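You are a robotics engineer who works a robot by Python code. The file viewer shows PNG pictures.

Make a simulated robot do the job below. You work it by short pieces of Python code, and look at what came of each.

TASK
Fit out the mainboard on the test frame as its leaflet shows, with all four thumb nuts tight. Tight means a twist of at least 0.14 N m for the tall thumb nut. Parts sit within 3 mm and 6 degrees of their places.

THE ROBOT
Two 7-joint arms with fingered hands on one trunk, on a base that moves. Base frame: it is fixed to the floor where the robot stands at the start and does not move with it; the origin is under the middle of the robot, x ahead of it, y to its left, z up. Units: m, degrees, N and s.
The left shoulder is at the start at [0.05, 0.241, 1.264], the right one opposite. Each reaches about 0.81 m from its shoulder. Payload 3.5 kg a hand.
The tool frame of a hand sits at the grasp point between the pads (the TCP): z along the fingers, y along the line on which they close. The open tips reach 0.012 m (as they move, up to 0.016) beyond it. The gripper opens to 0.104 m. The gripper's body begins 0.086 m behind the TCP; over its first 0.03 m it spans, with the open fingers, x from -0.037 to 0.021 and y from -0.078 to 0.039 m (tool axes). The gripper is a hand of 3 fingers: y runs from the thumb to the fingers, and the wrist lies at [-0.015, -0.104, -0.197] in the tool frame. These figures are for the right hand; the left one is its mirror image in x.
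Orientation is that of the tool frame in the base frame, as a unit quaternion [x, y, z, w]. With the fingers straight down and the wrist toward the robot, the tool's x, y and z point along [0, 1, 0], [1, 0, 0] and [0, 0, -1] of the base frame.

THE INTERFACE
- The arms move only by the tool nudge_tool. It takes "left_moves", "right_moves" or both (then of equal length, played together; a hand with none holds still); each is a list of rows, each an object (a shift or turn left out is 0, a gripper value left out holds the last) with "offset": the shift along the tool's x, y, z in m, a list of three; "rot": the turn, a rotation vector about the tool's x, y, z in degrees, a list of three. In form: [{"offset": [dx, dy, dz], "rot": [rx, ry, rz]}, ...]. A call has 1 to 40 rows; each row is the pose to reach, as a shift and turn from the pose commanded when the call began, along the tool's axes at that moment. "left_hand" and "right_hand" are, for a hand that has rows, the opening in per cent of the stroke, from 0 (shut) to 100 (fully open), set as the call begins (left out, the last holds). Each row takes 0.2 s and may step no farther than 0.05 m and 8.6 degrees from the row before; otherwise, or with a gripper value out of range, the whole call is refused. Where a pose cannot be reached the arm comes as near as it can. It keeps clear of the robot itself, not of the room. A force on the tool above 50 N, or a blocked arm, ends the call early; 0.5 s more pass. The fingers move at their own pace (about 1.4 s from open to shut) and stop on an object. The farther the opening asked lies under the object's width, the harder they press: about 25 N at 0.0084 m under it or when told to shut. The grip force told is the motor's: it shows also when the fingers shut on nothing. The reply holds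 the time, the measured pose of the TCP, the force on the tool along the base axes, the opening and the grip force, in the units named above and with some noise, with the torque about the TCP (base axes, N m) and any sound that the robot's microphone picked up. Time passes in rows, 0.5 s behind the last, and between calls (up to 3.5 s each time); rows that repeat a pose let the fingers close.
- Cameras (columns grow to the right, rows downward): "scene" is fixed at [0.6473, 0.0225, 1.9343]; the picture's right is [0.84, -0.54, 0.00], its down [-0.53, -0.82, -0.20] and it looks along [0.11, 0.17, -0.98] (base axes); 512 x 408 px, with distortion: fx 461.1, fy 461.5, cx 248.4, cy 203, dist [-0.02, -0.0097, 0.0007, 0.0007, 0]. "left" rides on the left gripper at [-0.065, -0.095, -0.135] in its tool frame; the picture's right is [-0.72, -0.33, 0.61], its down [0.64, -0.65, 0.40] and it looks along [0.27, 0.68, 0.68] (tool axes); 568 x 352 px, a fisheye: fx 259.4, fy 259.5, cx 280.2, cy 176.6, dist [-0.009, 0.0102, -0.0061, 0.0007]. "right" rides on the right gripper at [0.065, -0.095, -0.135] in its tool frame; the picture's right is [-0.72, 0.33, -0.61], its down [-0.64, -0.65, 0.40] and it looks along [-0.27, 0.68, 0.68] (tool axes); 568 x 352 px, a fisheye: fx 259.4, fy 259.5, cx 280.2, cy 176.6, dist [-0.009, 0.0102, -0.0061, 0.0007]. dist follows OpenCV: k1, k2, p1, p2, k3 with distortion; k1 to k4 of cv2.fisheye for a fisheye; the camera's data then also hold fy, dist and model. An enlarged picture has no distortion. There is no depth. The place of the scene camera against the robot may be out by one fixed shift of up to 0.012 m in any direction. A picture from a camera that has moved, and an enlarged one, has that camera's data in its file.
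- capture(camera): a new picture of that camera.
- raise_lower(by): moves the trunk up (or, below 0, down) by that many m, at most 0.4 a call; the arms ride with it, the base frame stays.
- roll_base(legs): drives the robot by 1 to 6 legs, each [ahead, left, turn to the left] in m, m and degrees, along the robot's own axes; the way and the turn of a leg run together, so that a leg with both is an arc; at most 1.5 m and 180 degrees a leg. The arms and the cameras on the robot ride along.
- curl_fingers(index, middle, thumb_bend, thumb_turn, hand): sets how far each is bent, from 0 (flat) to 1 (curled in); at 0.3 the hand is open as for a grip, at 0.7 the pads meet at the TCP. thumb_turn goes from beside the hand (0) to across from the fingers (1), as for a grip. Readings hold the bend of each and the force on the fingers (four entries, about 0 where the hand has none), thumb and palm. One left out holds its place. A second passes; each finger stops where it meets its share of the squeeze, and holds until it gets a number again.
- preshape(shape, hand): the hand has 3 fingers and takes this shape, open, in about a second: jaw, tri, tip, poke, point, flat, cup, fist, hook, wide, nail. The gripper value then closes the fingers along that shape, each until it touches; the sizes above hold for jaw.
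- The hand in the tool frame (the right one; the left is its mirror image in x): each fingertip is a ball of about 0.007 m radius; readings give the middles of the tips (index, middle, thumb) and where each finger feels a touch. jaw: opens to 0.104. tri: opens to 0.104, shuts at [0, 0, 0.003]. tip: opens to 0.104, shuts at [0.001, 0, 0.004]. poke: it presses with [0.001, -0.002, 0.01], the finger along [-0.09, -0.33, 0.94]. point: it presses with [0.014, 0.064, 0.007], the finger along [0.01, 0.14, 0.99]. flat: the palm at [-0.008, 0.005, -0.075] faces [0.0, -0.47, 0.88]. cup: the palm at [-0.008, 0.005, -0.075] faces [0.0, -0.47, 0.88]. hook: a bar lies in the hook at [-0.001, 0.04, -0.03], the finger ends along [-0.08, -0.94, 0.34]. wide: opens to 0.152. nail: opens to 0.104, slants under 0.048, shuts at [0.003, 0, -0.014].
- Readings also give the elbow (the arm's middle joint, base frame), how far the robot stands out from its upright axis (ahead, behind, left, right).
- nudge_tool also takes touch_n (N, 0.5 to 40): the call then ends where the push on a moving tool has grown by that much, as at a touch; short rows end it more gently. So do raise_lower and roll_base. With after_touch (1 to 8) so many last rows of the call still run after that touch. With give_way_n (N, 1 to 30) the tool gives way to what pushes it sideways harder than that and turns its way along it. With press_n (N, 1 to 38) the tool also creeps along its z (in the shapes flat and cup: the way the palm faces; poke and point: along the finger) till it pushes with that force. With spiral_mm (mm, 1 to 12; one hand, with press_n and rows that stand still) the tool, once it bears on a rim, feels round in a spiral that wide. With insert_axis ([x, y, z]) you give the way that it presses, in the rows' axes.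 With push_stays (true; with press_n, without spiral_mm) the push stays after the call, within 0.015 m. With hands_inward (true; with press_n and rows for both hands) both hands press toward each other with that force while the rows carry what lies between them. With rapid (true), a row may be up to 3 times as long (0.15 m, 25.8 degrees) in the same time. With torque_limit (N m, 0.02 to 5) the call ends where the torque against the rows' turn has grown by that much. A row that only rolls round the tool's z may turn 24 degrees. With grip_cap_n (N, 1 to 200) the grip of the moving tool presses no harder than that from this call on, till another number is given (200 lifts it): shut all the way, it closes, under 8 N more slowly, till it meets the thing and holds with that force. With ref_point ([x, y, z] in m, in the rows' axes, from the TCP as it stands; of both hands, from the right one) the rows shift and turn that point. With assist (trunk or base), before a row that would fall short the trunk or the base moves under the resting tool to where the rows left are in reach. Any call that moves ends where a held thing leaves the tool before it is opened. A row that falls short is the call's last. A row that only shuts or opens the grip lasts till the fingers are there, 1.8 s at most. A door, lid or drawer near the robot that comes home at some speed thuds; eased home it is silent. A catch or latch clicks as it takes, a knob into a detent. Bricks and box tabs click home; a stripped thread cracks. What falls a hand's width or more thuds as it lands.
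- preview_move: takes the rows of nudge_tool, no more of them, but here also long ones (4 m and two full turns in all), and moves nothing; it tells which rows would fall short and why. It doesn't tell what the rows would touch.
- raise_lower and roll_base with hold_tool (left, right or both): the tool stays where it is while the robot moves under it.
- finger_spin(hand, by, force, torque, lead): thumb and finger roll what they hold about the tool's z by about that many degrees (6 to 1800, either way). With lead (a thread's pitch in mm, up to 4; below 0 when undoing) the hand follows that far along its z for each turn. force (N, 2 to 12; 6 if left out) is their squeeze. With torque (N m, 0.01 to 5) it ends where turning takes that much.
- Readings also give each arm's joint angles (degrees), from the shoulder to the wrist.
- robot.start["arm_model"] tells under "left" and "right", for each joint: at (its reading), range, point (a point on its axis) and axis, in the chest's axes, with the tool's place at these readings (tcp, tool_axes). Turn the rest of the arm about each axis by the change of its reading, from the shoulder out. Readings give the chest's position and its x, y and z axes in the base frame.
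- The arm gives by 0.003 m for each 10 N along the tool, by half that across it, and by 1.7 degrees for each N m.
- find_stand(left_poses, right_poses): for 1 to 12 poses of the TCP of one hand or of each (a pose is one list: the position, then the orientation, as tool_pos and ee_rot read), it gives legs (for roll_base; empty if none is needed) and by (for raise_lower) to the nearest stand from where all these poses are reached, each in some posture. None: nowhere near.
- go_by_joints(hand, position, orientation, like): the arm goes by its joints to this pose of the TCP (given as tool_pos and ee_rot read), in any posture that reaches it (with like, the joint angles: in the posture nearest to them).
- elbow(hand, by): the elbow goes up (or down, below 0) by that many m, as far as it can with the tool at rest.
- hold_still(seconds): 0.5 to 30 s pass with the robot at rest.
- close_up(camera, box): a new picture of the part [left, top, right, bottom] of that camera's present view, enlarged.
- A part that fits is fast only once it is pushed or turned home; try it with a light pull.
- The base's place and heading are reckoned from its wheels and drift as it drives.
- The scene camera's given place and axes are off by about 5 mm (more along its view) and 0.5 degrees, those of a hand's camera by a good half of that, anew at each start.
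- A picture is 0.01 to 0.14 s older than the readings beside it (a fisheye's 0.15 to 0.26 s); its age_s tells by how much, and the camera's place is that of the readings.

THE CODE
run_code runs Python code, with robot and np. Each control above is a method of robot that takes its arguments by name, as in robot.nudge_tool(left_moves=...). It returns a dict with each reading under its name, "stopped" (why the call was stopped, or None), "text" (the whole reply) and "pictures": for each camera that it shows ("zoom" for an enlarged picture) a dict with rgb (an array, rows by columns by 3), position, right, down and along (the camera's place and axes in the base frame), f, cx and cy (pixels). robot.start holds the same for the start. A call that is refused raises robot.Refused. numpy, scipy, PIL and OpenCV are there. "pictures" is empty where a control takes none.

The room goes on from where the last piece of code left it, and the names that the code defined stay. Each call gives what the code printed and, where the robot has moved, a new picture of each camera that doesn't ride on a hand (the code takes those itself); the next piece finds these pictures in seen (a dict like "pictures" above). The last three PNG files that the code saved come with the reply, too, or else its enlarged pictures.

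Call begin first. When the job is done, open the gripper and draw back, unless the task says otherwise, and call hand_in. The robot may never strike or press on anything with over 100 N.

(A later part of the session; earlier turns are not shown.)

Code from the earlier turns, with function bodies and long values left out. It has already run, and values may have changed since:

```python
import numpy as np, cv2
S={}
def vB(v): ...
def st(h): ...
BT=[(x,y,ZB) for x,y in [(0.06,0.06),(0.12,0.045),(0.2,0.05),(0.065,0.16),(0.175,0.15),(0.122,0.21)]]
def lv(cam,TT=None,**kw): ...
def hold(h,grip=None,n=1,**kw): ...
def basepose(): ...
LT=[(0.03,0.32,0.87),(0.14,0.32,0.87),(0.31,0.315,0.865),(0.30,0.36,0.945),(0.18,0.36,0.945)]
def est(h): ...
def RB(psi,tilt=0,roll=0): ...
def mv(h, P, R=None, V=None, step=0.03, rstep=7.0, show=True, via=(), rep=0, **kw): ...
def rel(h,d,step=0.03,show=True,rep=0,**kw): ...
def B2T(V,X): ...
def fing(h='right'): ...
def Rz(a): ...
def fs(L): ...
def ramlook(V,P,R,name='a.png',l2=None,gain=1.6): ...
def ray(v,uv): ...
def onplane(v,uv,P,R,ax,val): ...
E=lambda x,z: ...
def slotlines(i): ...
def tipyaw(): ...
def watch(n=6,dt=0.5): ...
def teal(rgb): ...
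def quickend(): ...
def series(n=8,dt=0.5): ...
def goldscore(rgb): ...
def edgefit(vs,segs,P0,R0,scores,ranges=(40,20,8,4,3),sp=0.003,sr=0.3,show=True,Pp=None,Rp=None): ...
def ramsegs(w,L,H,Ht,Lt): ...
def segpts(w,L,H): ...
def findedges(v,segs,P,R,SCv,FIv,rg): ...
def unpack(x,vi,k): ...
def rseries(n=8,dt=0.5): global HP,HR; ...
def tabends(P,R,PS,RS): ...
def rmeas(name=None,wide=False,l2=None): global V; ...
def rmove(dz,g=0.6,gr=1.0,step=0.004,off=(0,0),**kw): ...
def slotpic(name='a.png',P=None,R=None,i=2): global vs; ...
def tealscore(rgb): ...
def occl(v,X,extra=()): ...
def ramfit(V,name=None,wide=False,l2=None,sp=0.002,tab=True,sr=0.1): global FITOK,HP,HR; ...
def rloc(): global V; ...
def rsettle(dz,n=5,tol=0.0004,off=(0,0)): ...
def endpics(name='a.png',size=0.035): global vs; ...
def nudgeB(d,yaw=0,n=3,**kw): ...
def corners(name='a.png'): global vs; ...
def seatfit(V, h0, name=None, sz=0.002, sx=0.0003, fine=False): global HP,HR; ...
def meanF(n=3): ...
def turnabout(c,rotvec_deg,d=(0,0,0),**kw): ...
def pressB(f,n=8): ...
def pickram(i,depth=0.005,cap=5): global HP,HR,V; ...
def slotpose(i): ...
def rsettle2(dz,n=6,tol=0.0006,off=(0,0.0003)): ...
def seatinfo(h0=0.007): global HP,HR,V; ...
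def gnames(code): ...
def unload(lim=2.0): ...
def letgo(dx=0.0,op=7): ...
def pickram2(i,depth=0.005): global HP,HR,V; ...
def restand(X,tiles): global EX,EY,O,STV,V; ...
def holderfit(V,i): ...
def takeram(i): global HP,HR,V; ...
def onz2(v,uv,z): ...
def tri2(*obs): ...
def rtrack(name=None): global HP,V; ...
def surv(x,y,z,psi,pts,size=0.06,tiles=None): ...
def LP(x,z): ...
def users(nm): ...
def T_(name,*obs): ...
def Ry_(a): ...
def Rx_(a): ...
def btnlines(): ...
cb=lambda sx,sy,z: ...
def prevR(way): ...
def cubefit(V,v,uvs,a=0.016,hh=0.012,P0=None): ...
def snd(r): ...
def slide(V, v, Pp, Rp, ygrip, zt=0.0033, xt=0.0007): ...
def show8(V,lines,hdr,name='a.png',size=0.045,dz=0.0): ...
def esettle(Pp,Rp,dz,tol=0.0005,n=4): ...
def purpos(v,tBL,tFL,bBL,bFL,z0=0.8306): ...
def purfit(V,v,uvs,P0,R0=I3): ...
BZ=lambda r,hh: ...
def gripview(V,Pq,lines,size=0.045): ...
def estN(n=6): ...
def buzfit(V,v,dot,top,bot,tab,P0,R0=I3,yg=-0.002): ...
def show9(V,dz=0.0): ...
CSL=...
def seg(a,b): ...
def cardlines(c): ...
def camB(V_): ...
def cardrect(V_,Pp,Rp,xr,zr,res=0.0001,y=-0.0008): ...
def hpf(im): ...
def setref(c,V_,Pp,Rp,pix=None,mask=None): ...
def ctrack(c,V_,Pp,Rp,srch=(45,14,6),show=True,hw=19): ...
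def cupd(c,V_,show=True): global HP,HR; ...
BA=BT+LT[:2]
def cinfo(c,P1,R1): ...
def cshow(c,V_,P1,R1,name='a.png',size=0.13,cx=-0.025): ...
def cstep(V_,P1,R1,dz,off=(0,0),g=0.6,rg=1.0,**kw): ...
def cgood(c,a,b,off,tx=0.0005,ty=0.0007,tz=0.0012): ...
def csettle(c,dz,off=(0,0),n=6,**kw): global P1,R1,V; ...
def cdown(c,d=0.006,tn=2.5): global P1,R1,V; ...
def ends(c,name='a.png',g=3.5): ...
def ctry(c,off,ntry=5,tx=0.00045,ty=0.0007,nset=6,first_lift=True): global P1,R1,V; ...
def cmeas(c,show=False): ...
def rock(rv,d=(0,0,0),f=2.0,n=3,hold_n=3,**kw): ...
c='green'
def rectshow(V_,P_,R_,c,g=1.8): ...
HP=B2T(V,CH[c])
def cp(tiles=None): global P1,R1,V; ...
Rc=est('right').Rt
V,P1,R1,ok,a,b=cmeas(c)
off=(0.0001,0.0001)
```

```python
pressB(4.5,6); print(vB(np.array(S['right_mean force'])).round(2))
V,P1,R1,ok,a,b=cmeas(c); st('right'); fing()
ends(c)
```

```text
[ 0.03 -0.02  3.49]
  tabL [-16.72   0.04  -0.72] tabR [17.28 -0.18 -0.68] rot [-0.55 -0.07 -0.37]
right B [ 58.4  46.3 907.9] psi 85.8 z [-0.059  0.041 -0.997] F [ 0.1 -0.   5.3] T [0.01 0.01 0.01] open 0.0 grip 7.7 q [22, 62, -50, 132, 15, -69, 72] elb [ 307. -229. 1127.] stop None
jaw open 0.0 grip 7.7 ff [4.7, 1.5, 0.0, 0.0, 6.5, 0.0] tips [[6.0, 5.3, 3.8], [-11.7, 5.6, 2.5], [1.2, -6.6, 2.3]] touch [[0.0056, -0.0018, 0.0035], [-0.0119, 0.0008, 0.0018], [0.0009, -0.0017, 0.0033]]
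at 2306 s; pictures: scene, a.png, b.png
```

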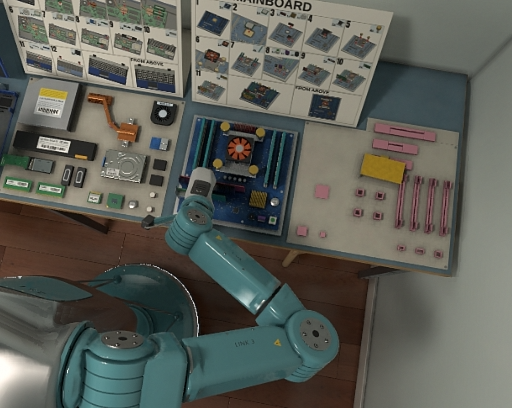

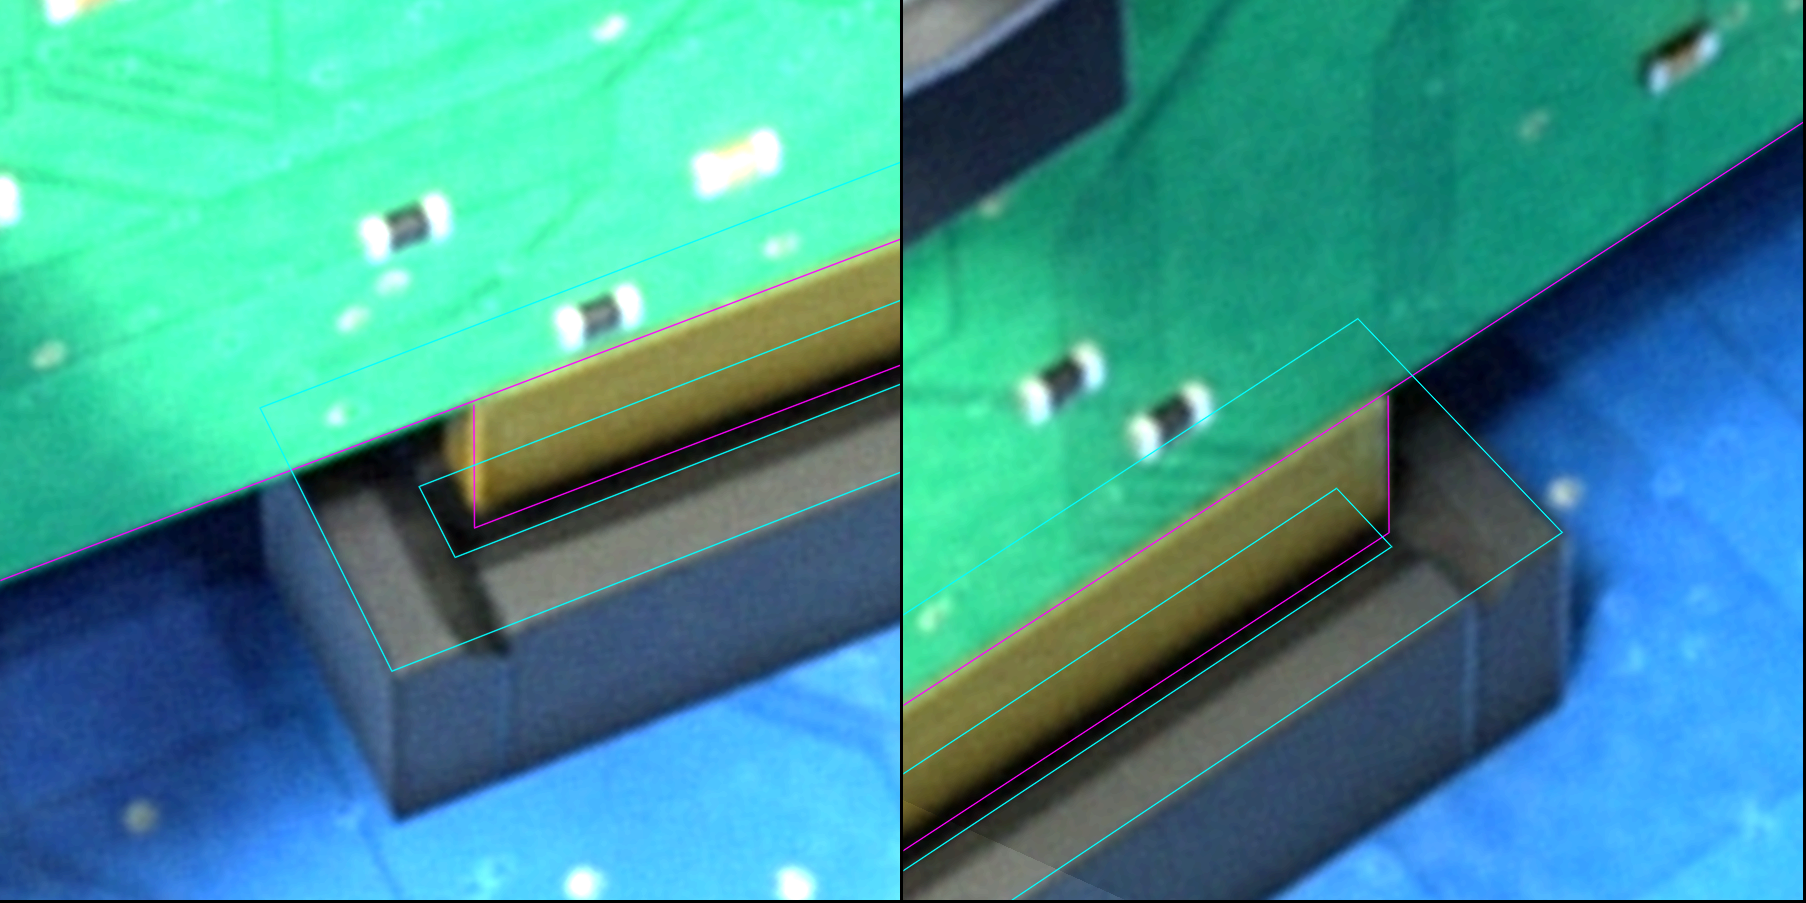

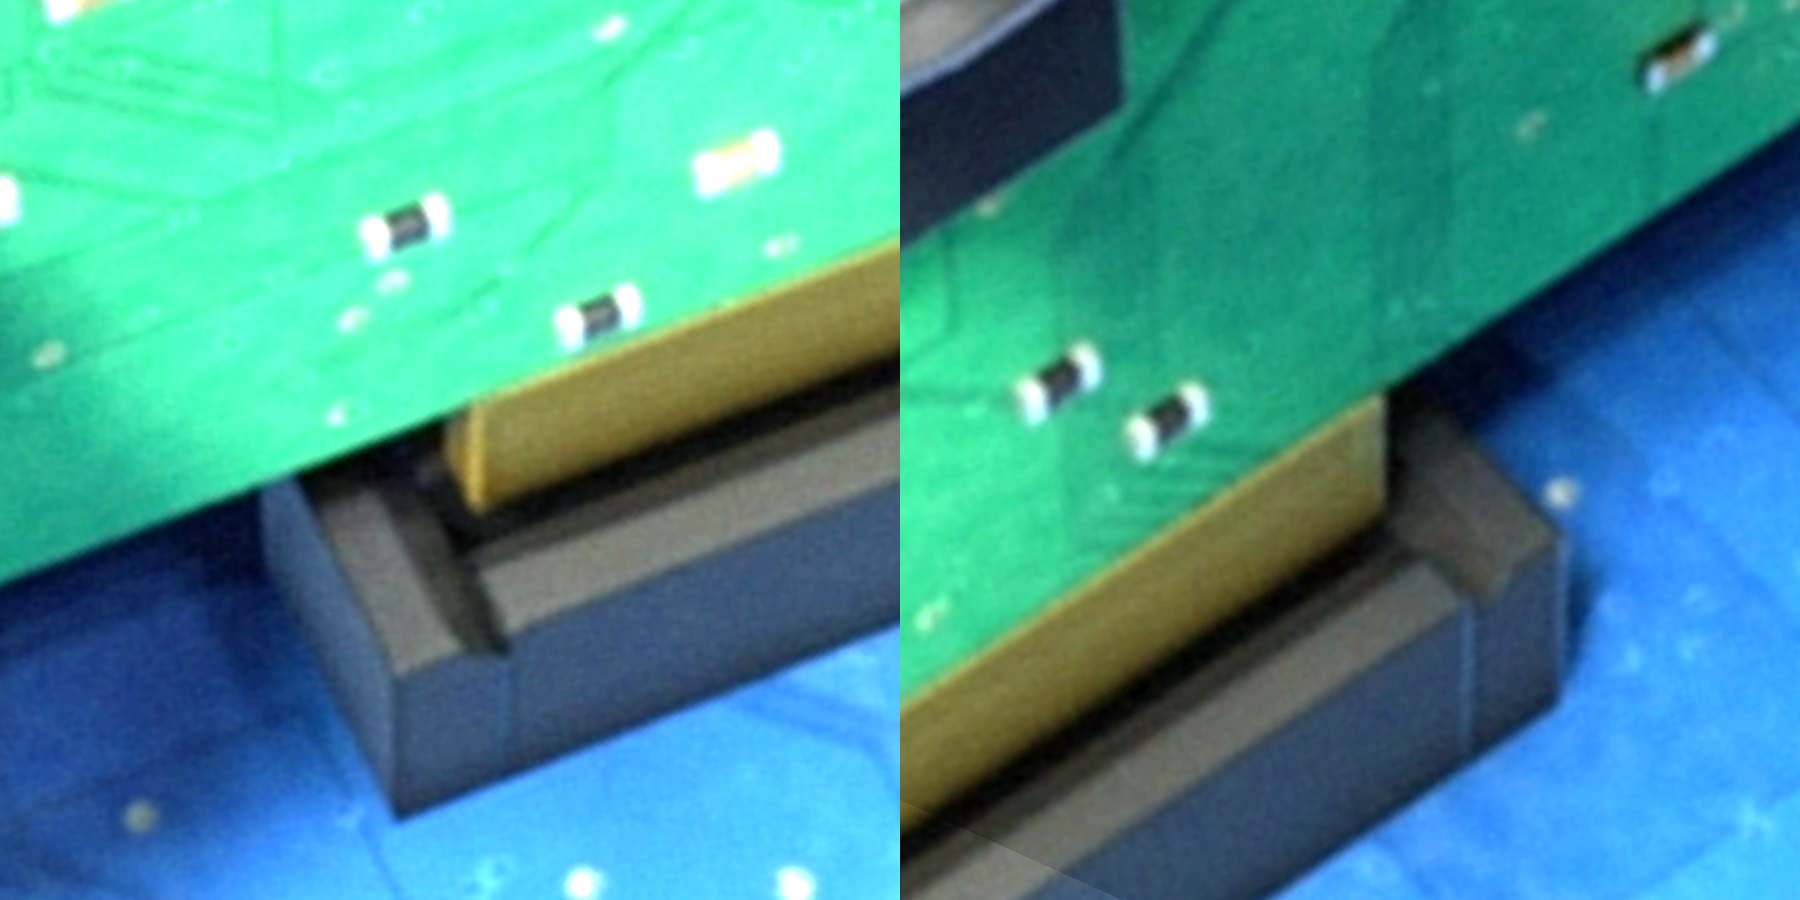

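```python
def cpush(g,f,n=8):
    global V,P1,R1,ok,a,b
    r=hold('right',0,n,grip_cap_n=g,press_n=f,insert_axis=(est('right').Rt.T@np.array([0,0,-1.0])).round(4).tolist())
    print('grip',g,'press',f,'F',vB(np.array(S['right_mean force'])).round(1),'stop',r['stopped'],[l_ for l_ in r['text'].split('\n') if 'sound' in l_.lower() or 'click' in l_.lower()][:2])
    V,P1,R1,ok,a,b=cmeas(c); print('  HP',(HP*1000).round(1)); fing()
cpush(11,8)
cpush(15,11)
st('right')
ends(c)
```

```text
grip 11 press 8 F [-0.3  0.2  6.5] stop None []
  tabL [-16.65   0.06  -1.44] tabR [17.35 -0.09 -1.61] rot [-0.75  0.3  -0.25]
  HP [-1.8 -4.1 51.1]
jaw open 0.0 grip 10.8 ff [7.9, 3.2, 0.0, 0.0, 11.2, 0.1] tips [[6.0, 5.3, 3.8], [-11.4, 6.4, 3.4], [1.2, -6.6, 2.3]] touch [[0.0051, -0.0007, 0.0024], [-0.0123, -0.0002, 0.0026], [0.0007, -0.0015, 0.0037]]
grip 15 press 11 F [-0.7  0.3  9.3] stop None []
  tabL [-16.82   0.26  -2.03] tabR [17.17 -0.46 -2.41] rot [-1.44  0.68 -1.22]
  HP [-2.3 -4.7 50.8]
jaw open 0.0 grip 15.4 ff [11.4, 3.8, 0.0, 0.1, 14.9, 0.1] tips [[4.2, 4.6, 3.3], [-10.5, 4.6, 3.9], [-0.1, -7.3, 2.4]] touch [[0.0038, 0.0004, 0.0029], [-0.0112, 0.0005, 0.0012], [0.0, -0.0023, 0.003]]
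right B [ 59.7  45.2 904.8] psi 85.9 z [-0.057  0.048 -0.997] F [-0.   1.2 10.4] T [-0.01  0.03  0.04] open 0.0 grip 15.4 q [22, 62, -50, 132, 14, -69, 72] elb [ 305. -233. 1127.] stop None
at 2309 s; pictures: scene, a.png, b.png
```

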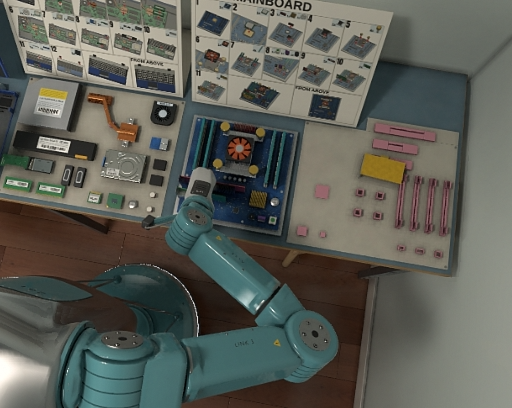

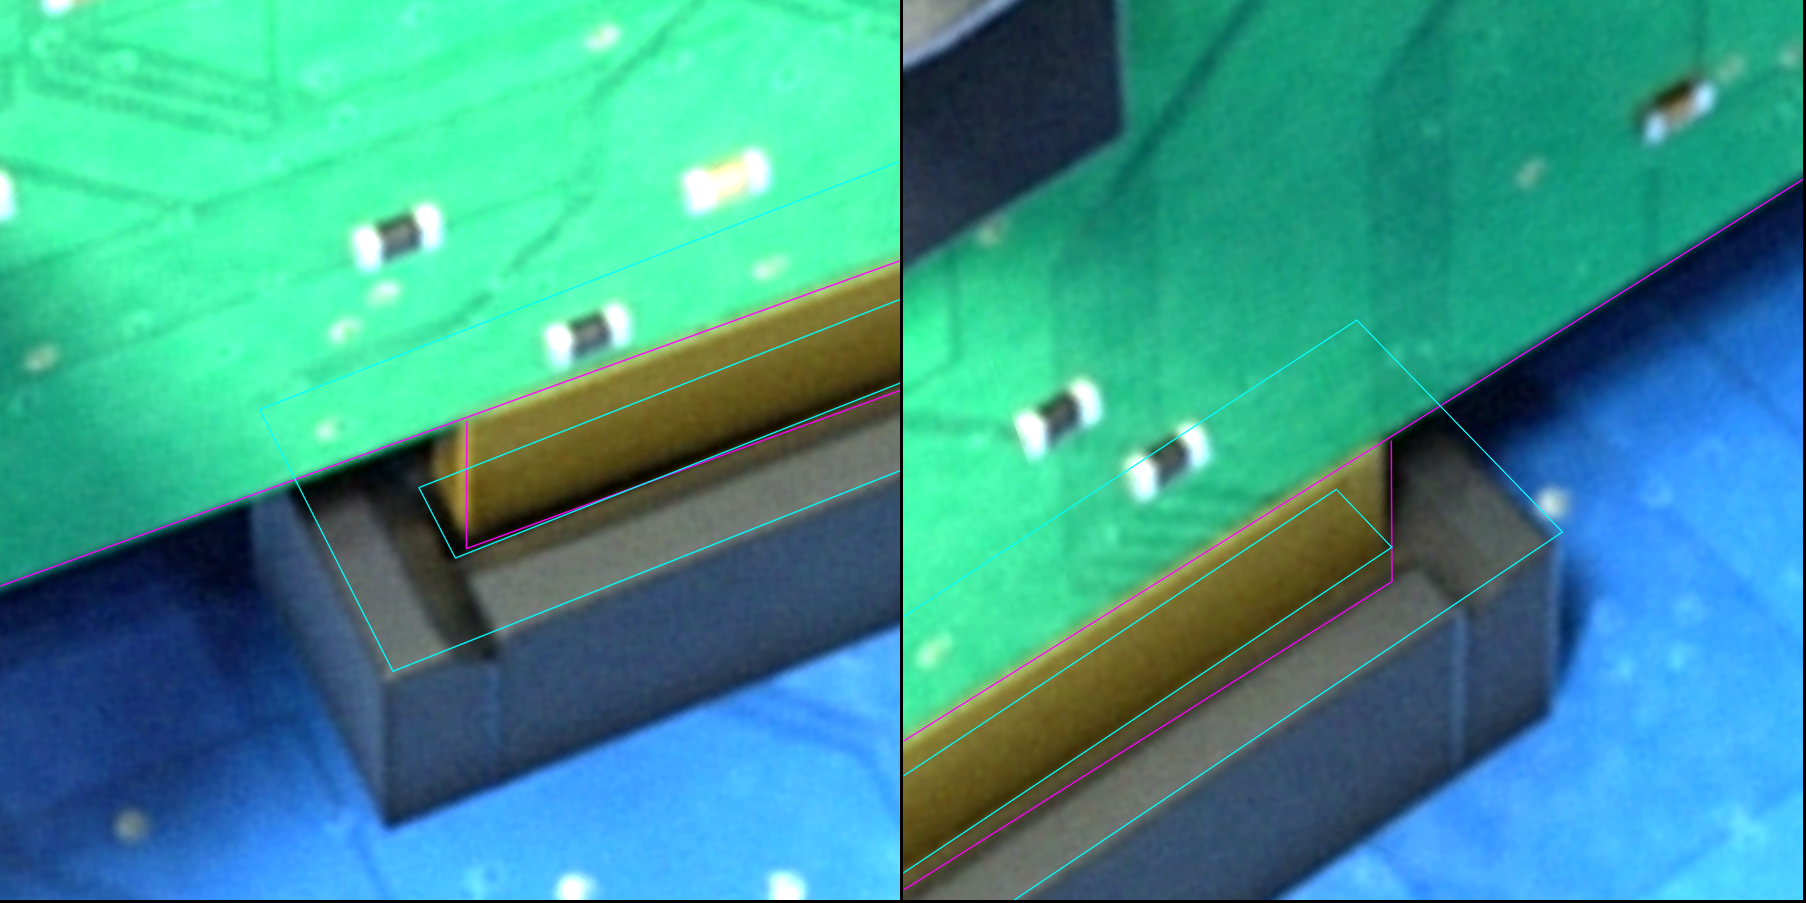

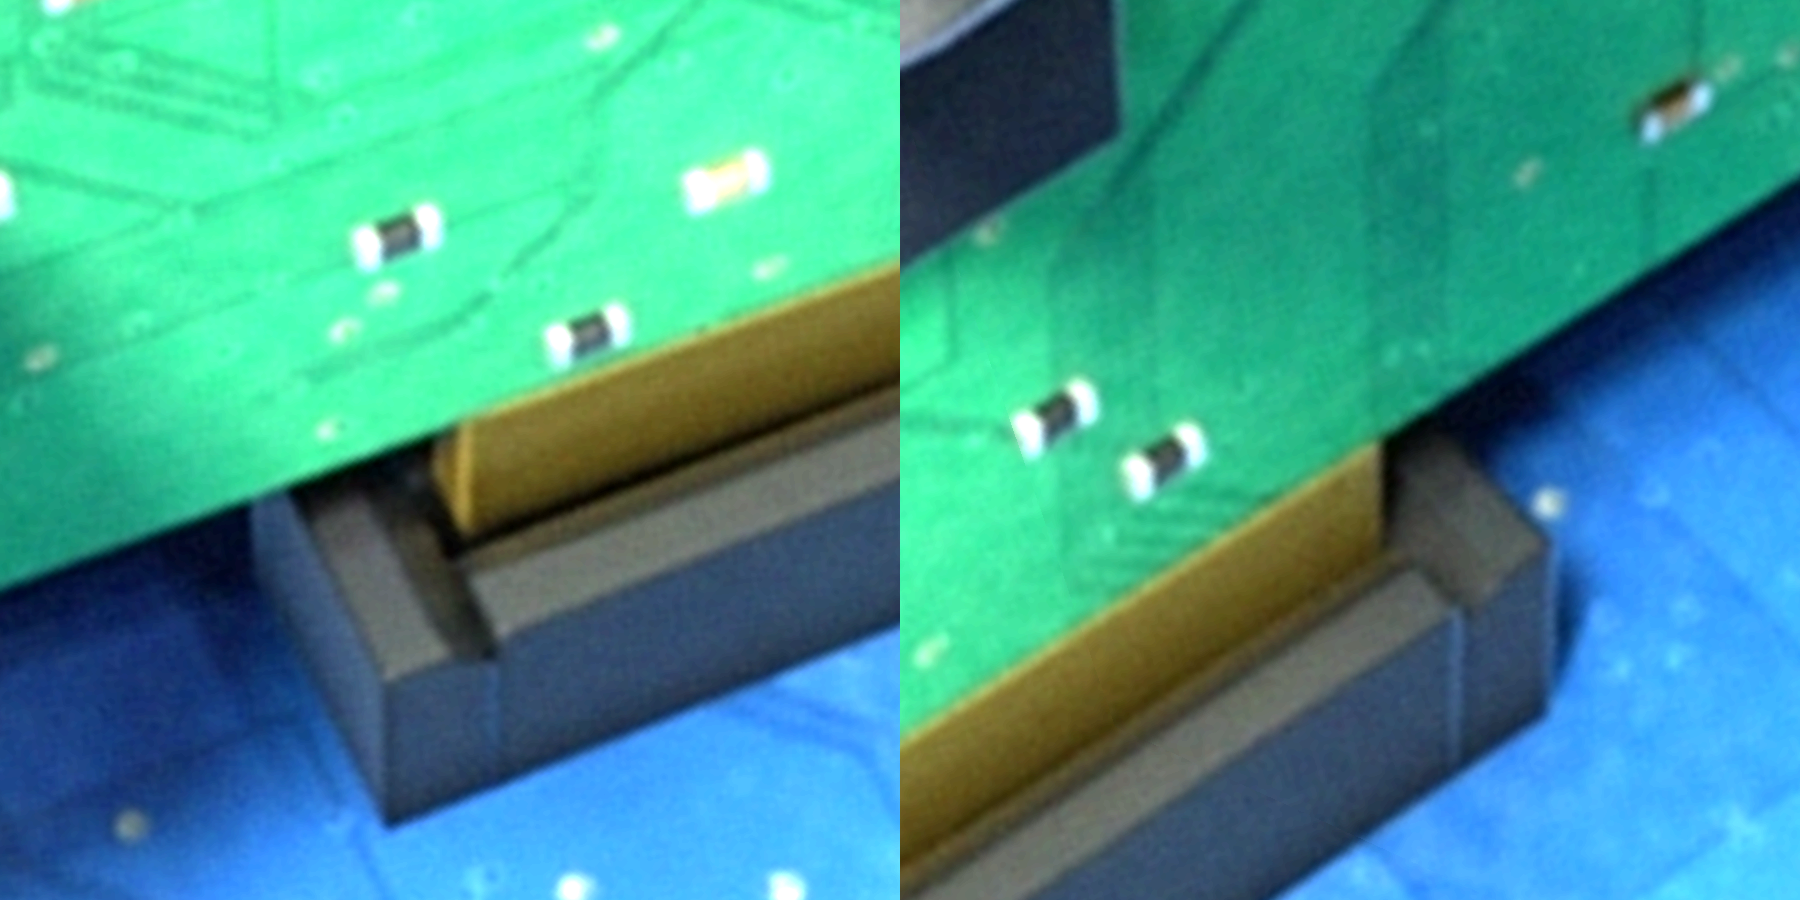

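```python
rock((0,0,1.2),d=(-0.0003,-0.001,0),f=11,n=3,hold_n=2)
V,P1,R1,ok,a,b=cmeas(c)
cpush(20,16,n=10); st('right')
print(S.get('sound'), [k for k in S if 'sound' in k])
ends(c)
```

```text
tabL [-16.63   0.19  -2.72] tabR [17.37 -0.22 -2.89] rot [-0.34  0.29 -0.69]
  >> heard: snap
grip 20 press 16 F [-0.2 -0.  13.8] stop None []
  tabL [-16.55  -0.09  -5.39] tabR [17.45  0.01 -5.16] rot [-0.77 -0.38  0.17]
  HP [-2.6 -4.5 50.2]
jaw open 0.0 grip 20.1 ff [14.2, 11.6, 0.0, 0.0, 21.1, 0.0] tips [[5.7, 2.7, 3.8], [-11.1, 4.5, 2.7], [-0.1, -7.3, 2.4]] touch [[0.0069, -0.0008, 0.0024], [-0.0121, 0.0071, 0.0028], [0.0004, -0.002, 0.0032]]
right B [ 58.3  46.1 902. ] psi 86.9 z [-0.058  0.053 -0.997] F [ 0.6 -0.2 16.6] T [ 0.06 -0.01  0.02] open 0.0 grip 20.1 q [21, 62, -50, 131, 14, -67, 72] elb [ 309. -232. 1124.] stop None
None []
at 2313 s; pictures: scene, a.png, b.png
```

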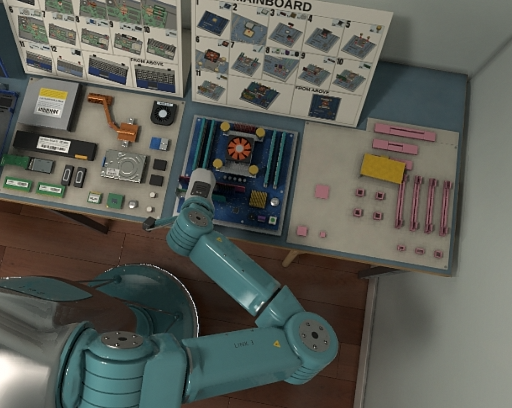

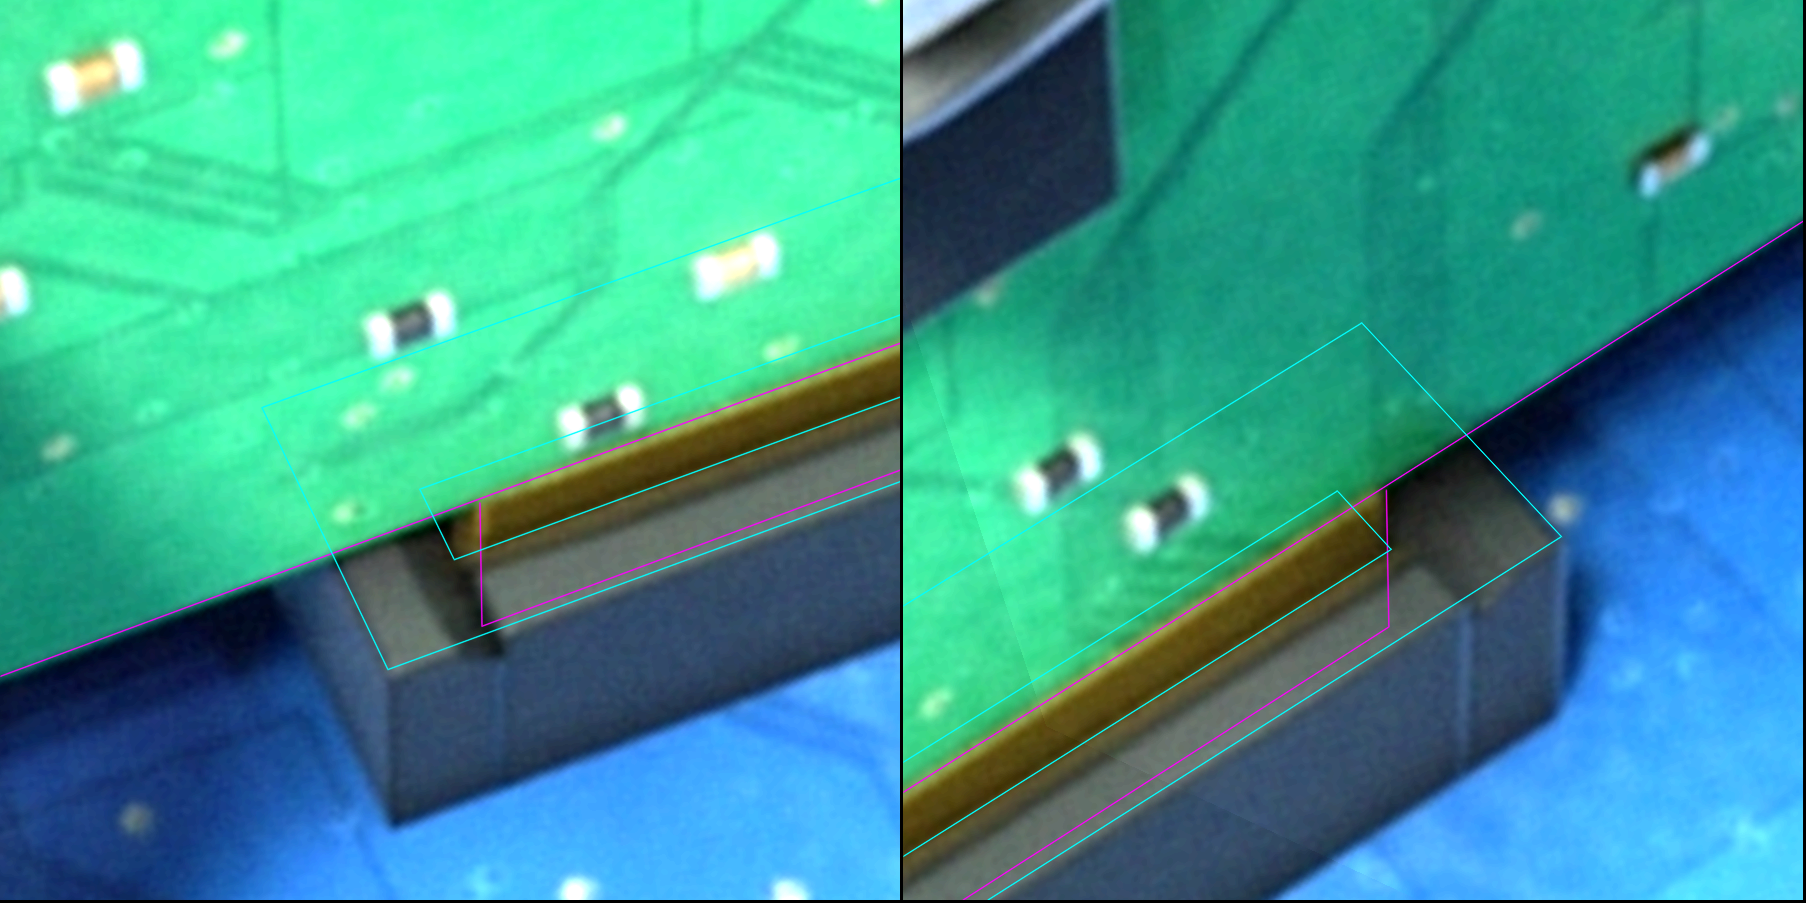

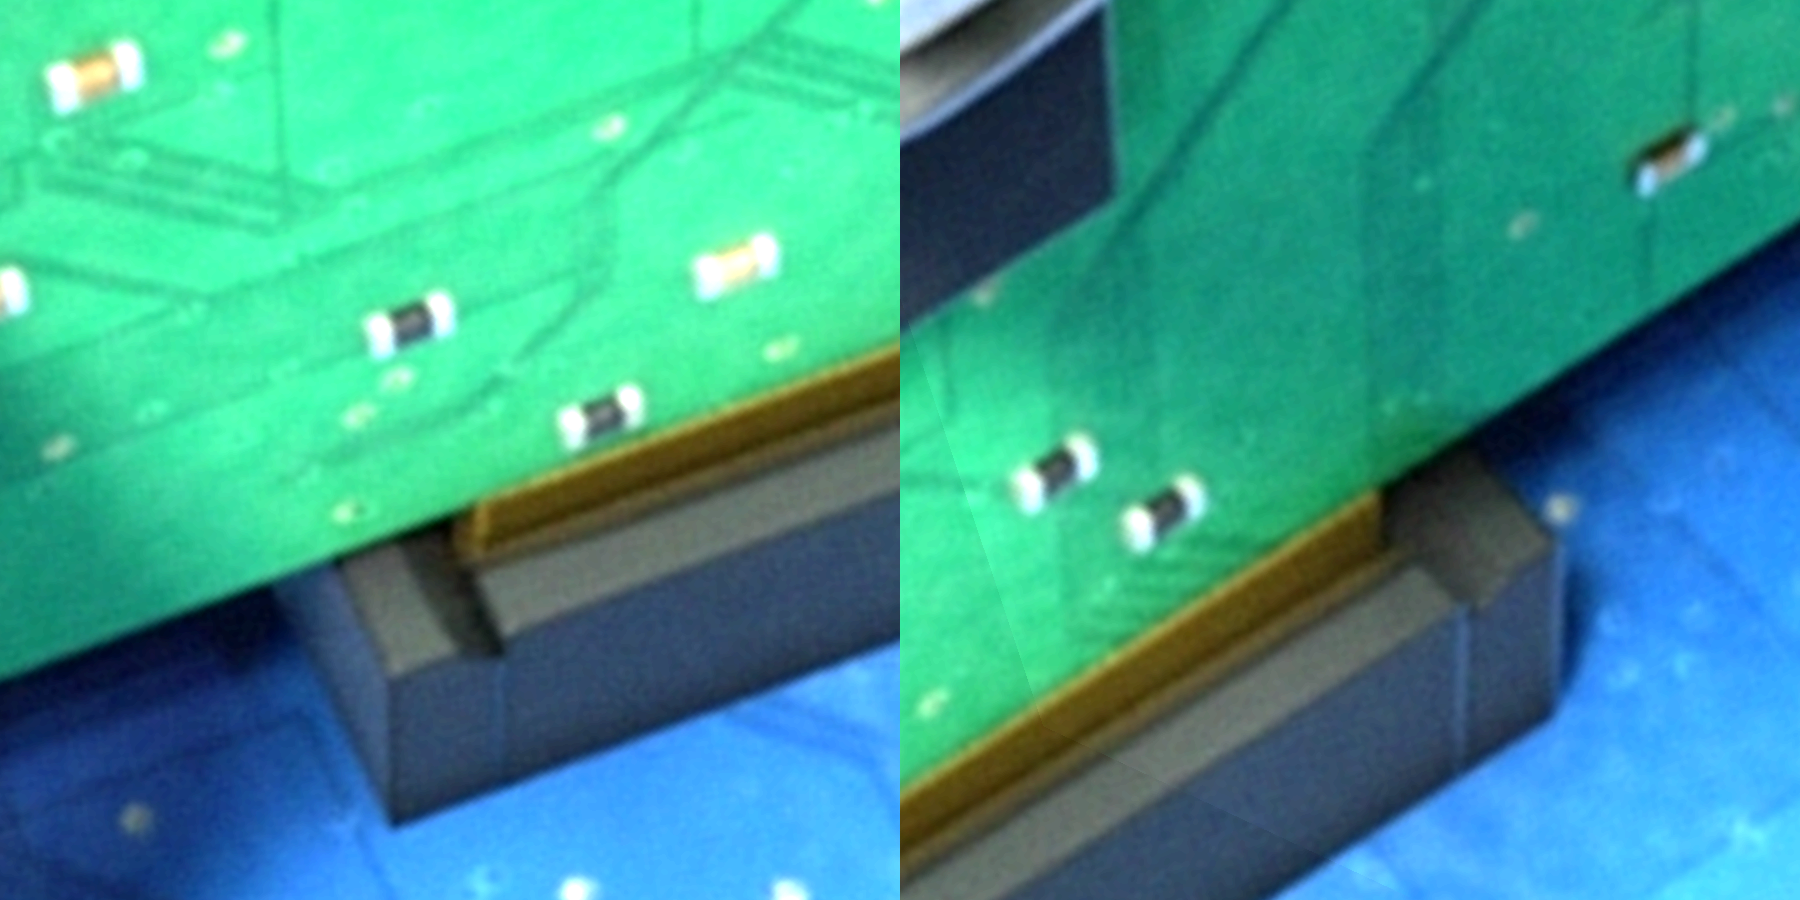

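```python
unload(1.5); fing()
hold('right',0,3,grip_cap_n=2); fing(); print(meanF().round(1))
V,P1,R1,ok,a,b=cmeas(c)
hold('right',4,3); fing(); st('right')
rel('right',(0,0,0.004),step=0.001,rep=1); fing()
hold('right',12,2)
rel('right',(0,0,0.016),step=0.004,rep=2)
V=lv('right',BA)
for xx in (-0.03,0.02): V.look(P1+[xx,0,0.028],0.07,None,n=700)
P1,R1,ok=ctrack(c,V,P1,R1); cinfo(c,P1,R1); GREENSEAT=(P1.copy(),R1.copy())
cshow(c,V,P1,R1,size=0.16,cx=0);
```

```text
F [-0.6 -0.7 15.6]
F [-0.4  0.1  6.8]
F [-0.4  0.   2.8]
F [-0.4  0.5  3.1]
jaw open 0.0 grip 19.8 ff [12.9, 4.7, 0.1, 0.1, 17.4, 0.1] tips [[5.7, 2.7, 3.8], [-10.9, 5.3, 3.1], [0.7, -6.6, 3.1]] touch [[0.0064, -0.0004, 0.0037], [-0.0118, -0.0002, 0.003], [0.001, -0.0015, 0.0031]]
jaw open 0.0 grip 2.5 ff [2.7, 1.1, 0.1, 0.1, 3.5, 0.0] tips [[5.3, 4.0, 3.7], [-10.8, 5.7, 3.4], [1.6, -8.6, 3.3]] touch [[0.0058, -0.0011, 0.0036], [-0.0128, 0.0072, 0.0034], [0.0008, -0.0021, 0.0033]]
[-0.7 -0.8  3.7]
  tabL [-16.6   -0.24  -5.59] tabR [17.39  0.3  -5.3 ] rot [ 0.69 -0.5   0.92]
jaw open 0.0041 grip 0.0 ff [0.0, 2.9, 0.0, 0.0, 0.0, 0.1] tips [[6.5, 7.0, 3.7], [-10.5, 7.5, 2.4], [1.2, -10.4, 2.6]] touch [None, [-0.0113, 0.0204, 0.0025], None]
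right B [ 59.1  45.3 902.5] psi 86.7 z [-0.057  0.045 -0.997] F [ 0.  -1.8  2.7] T [ 0.06 -0.05 -0.01] open 0.0041 grip 0.0 q [21, 62, -50, 131, 14, -68, 71] elb [ 308. -229. 1125.] stop None
right B [ 59.2  42.8 906.4] psi 86.8 z [-0.058  0.043 -0.997] F [-0.6 -0.3 -0.1] T [-0.01  0.    0.  ] open 0.0037 grip 0.0 q [21, 62, -50, 132, 15, -69, 71] elb [ 308. -230. 1129.] stop None
jaw open 0.0037 grip 0.0 ff [0.1, 0.1, 0.0, 0.1, 0.2, 0.0] tips [[6.7, 8.5, 3.9], [-10.8, 8.0, 4.1], [-0.4, -10.9, 2.6]] touch None
right B [ 57.5  44.2 922.9] psi 86.8 z [-0.058  0.043 -0.997] F [ 0.3 -0.2 -0.1] T [0.01 0.01 0.06] open 0.0117 grip 0.0 q [23, 63, -48, 134, 17, -71, 71] elb [ 309. -229. 1133.] stop None
loc right [92, 139] rms 0.27 sd [0.13 0.07 0.16] tcp [ 57.85  45.35 921.53] vs read [-0.1  0.8 -1.3] rot [-0.01  0.03  0.01]
track n 27 med 0.032 max 0.18 shift [-0.01  0.04  0.05] rot [ 0.34 -1.86 -0.2 ] True
  tabL [-16.4   -0.11  -6.09] tabR [17.56  0.31 -4.69] rot [ 1.01 -2.36  0.72]
at 2325 s; pictures: scene, a.png
```

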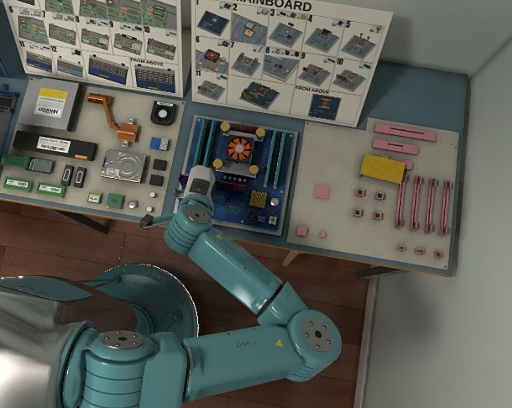

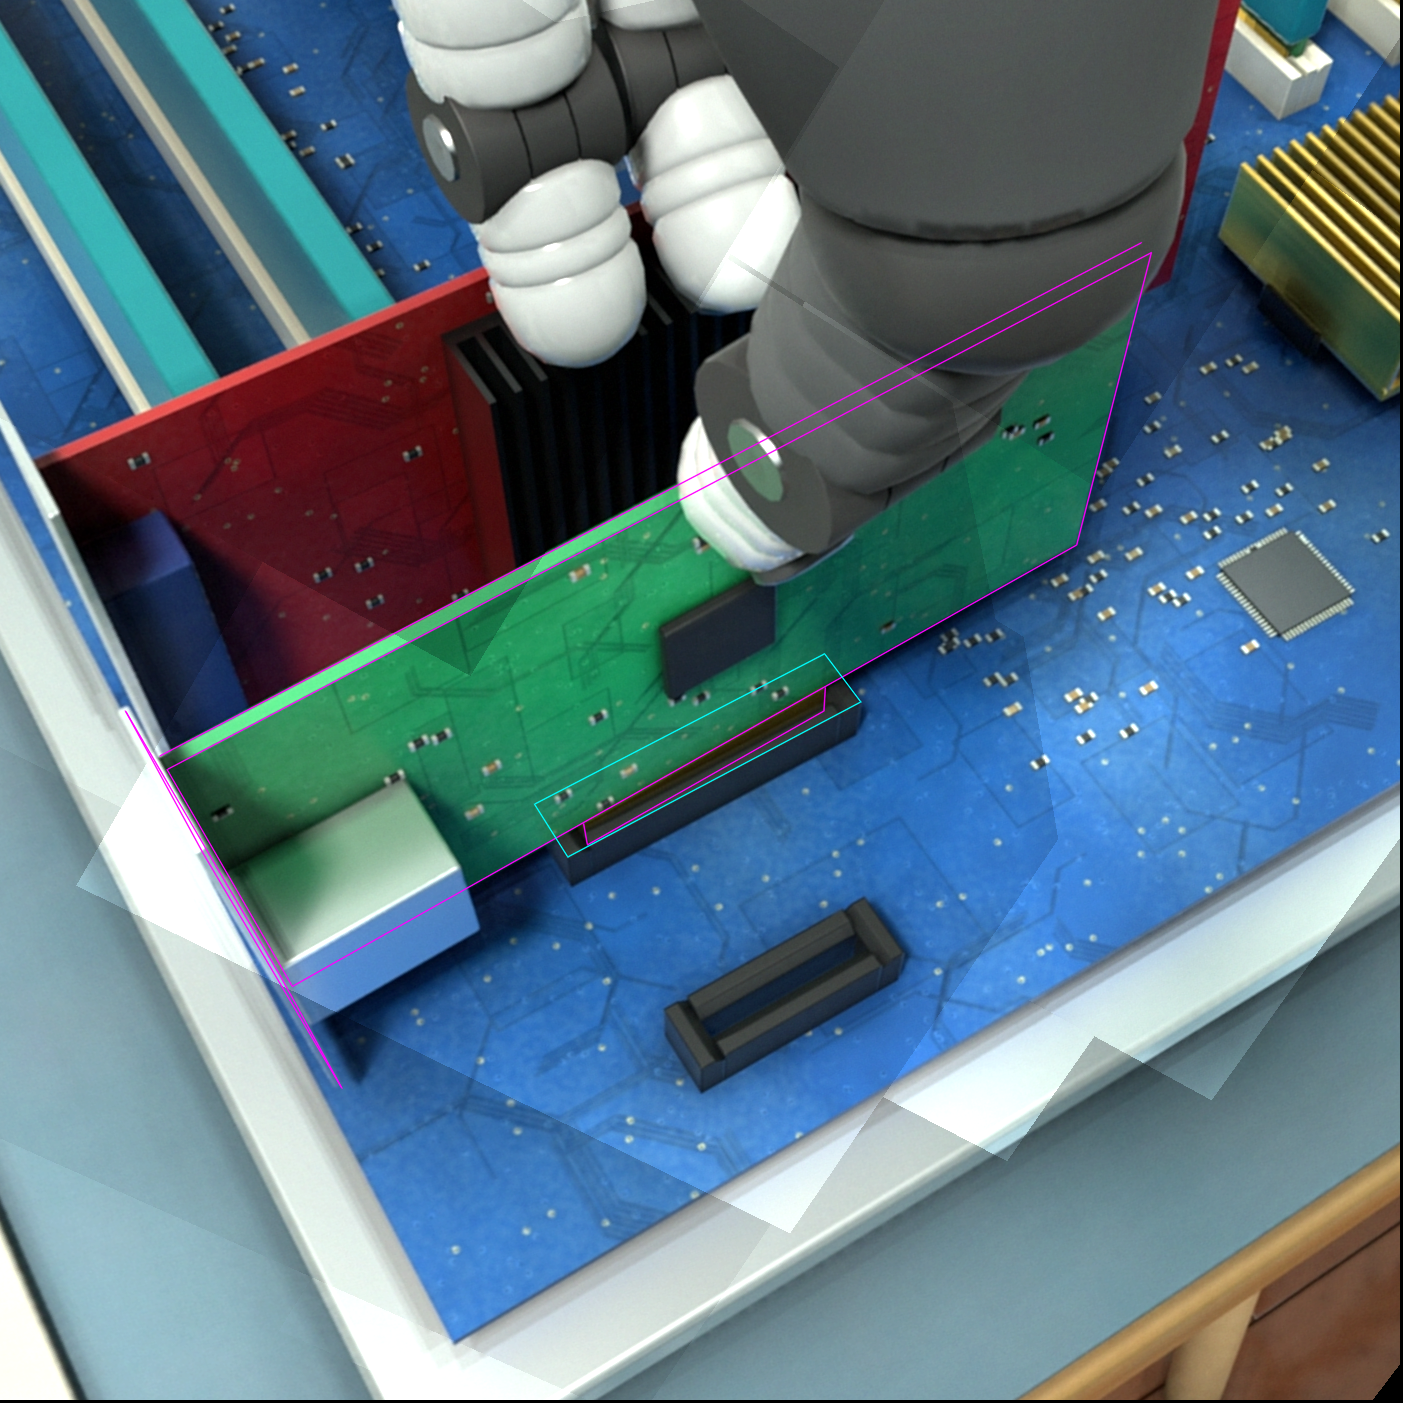

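```python
top_=P1+R1@[0.004,0,0.054]; print(top_*1000)
RG=Rz(-0.38-2.5)@Rx_(3)@RB(90)
PG=top_+[0.0008,0.0002,0.0034-0.001]
hold('right',10,2)
V=lv('right',BA); mv('right',PG+[0,0,0.008],RG,V,step=0.004,rep=2,show=False)
V=lv('right',BA); mv('right',PG,RG,V,step=0.002,rep=3,touch_n=2.5)
V=lv('right',BA); print((V.P-PG)*1000); fing()
HP=B2T(V,P1); HR=V.Rt.T@R1
hold('right',0,6,grip_cap_n=6); fing()
V,P1,R1,ok,a,b=cmeas(c); print(HP*1000); st('right')
```

```text
[ 59.2154  43.1641 904.7184]
loc right [93, 139] rms 0.19 sd [0.14 0.07 0.14] tcp [ 57.81  45.34 921.61] vs read [-0.3  0.7 -1.1] rot [-0.01  0.02 -0.01]
loc right [87, 144] rms 0.16 sd [0.16 0.07 0.15] tcp [ 60.14  43.58 914.9 ] vs read [-0.8  1.1 -1.1] rot [-0.08  0.09 -0.02]
right B [ 61.   41.1 906.8] psi 86.9 z [ 0.007  0.056 -0.998] F [-0.5  0.4  0.7] T [-0.02  0.01 -0.05] open 0.0101 grip 0.1 q [22, 61, -50, 133, 12, -73, 70] elb [ 304. -227. 1121.] stop None
loc right [102, 147] rms 0.24 sd [0.12 0.05 0.14] tcp [ 60.43  42.42 906.82] vs read [-0.2  1.6 -1. ] rot [ 0.02  0.06 -0.1 ]
[ 0.4195 -0.9427 -0.2993]
jaw open 0.0101 grip 0.1 ff [0.0, 0.0, 0.0, 0.0, 0.0, 0.0] tips [[5.5, 12.3, 4.2], [-11.4, 12.0, 4.0], [0.2, -13.4, 2.6]] touch None
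jaw open 0.0 grip 6.2 ff [3.3, 2.4, 0.0, 0.0, 5.4, 0.0] tips [[5.7, 5.2, 3.6], [-10.9, 5.2, 3.8], [0.1, -6.9, 3.5]] touch [[0.0061, 0.0006, 0.0037], [-0.0118, 0.0007, 0.0031], [0.0004, -0.0012, 0.0031]]
  tabL [-16.62   0.38  -5.95] tabR [17.35 -0.27 -4.54] rot [ 1.87 -2.4  -1.05]
[ 3.6264 -2.083  55.93  ]
right B [ 61.1  41.3 906.6] psi 86.9 z [ 0.007  0.056 -0.998] F [0.2 1.1 0.1] T [ 0.01 -0.02  0.02] open 0.0 grip 6.2 q [22, 61, -51, 133, 12, -73, 70] elb [ 304. -227. 1121.] stop None
at 2330 s; pictures: scene, 7276_zoom.png, 7277_zoom.png, 7278_zoom.png
```

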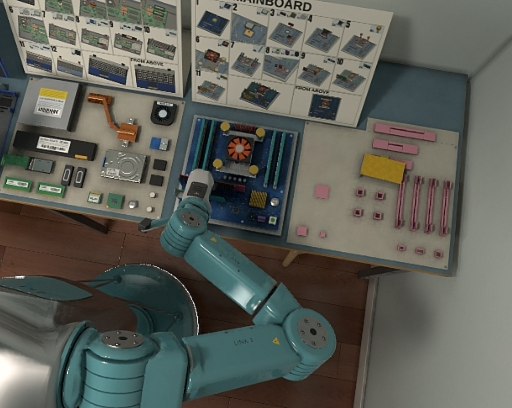

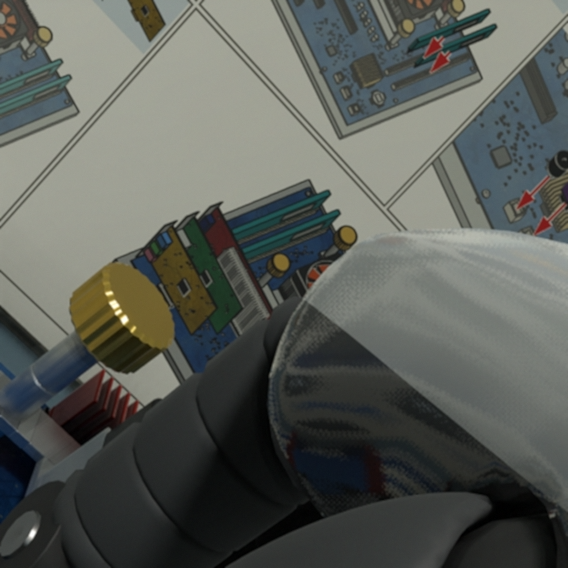

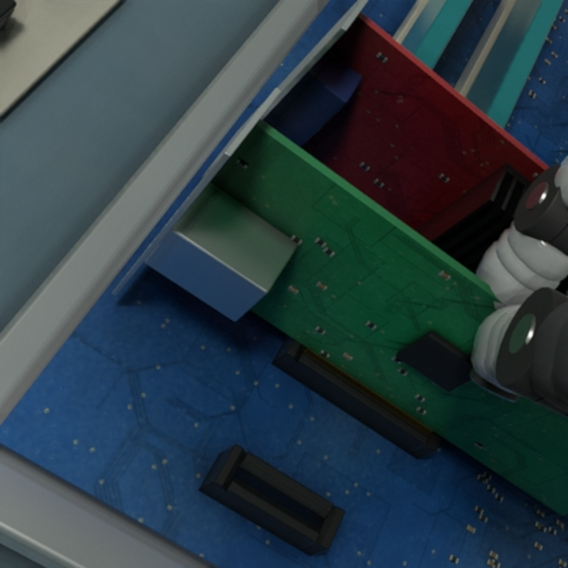

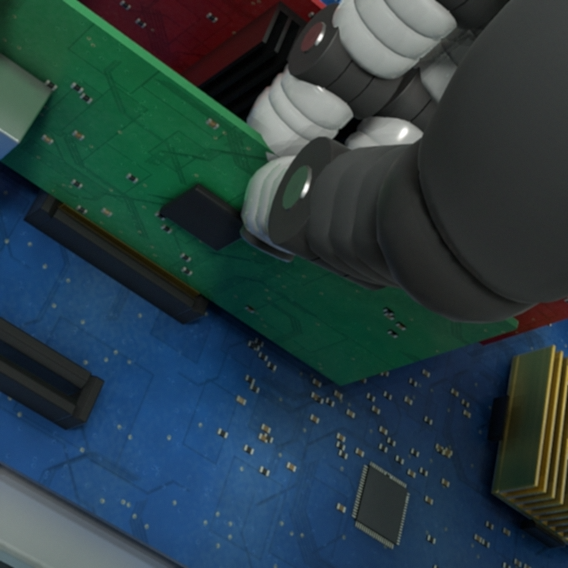

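```python
hold('right',0,3,grip_cap_n=12)
rock((-1.5,2.3,1.0),d=(0.0023,0.0017,0),f=6,n=5,hold_n=3)
V,P1,R1,ok,a,b=cmeas(c); fing()
cpush(22,18,n=10); st('right')
```

```text
tabL [-16.55   0.25  -5.66] tabR [17.43 -0.38 -4.72] rot [-0.13 -1.57 -1.06]
jaw open 0.0 grip 11.8 ff [7.1, 4.8, 0.0, 0.1, 11.9, 0.0] tips [[4.6, 5.3, 2.8], [-10.9, 5.2, 3.8], [-0.5, -6.1, 2.8]] touch [[0.0052, 0.0008, 0.0033], [-0.0115, 0.0011, 0.0028], [0.0001, -0.0004, 0.0028]]
grip 22 press 18 F [ 2.3  0.5 16. ] stop None []
  tabL [-16.68   0.17  -6.26] tabR [17.32 -0.37 -6.29] rot [-2.02  0.08 -0.91]
  HP [ 2.7 -4.  53.6]
jaw open 0.0 grip 22.0 ff [14.1, 9.2, 0.0, 0.0, 23.9, 0.1] tips [[4.9, 5.4, 3.9], [-11.7, 5.7, 3.6], [0.3, -4.7, 2.0]] touch [[0.005, 0.0018, 0.0026], [-0.0109, 0.001, 0.0033], [0.0006, -0.0016, 0.0022]]
right B [ 63.1  45.3 903.4] psi 88.1 z [-0.04   0.043 -0.998] F [ 3.5  0.2 19.5] T [0.   0.   0.02] open 0.0 grip 22.0 q [21, 62, -50, 131, 15, -68, 69] elb [ 306. -230. 1128.] stop None
at 2335 s; pictures: scene, 7304_zoom.png, 7305_zoom.png, 7306_zoom.png
```

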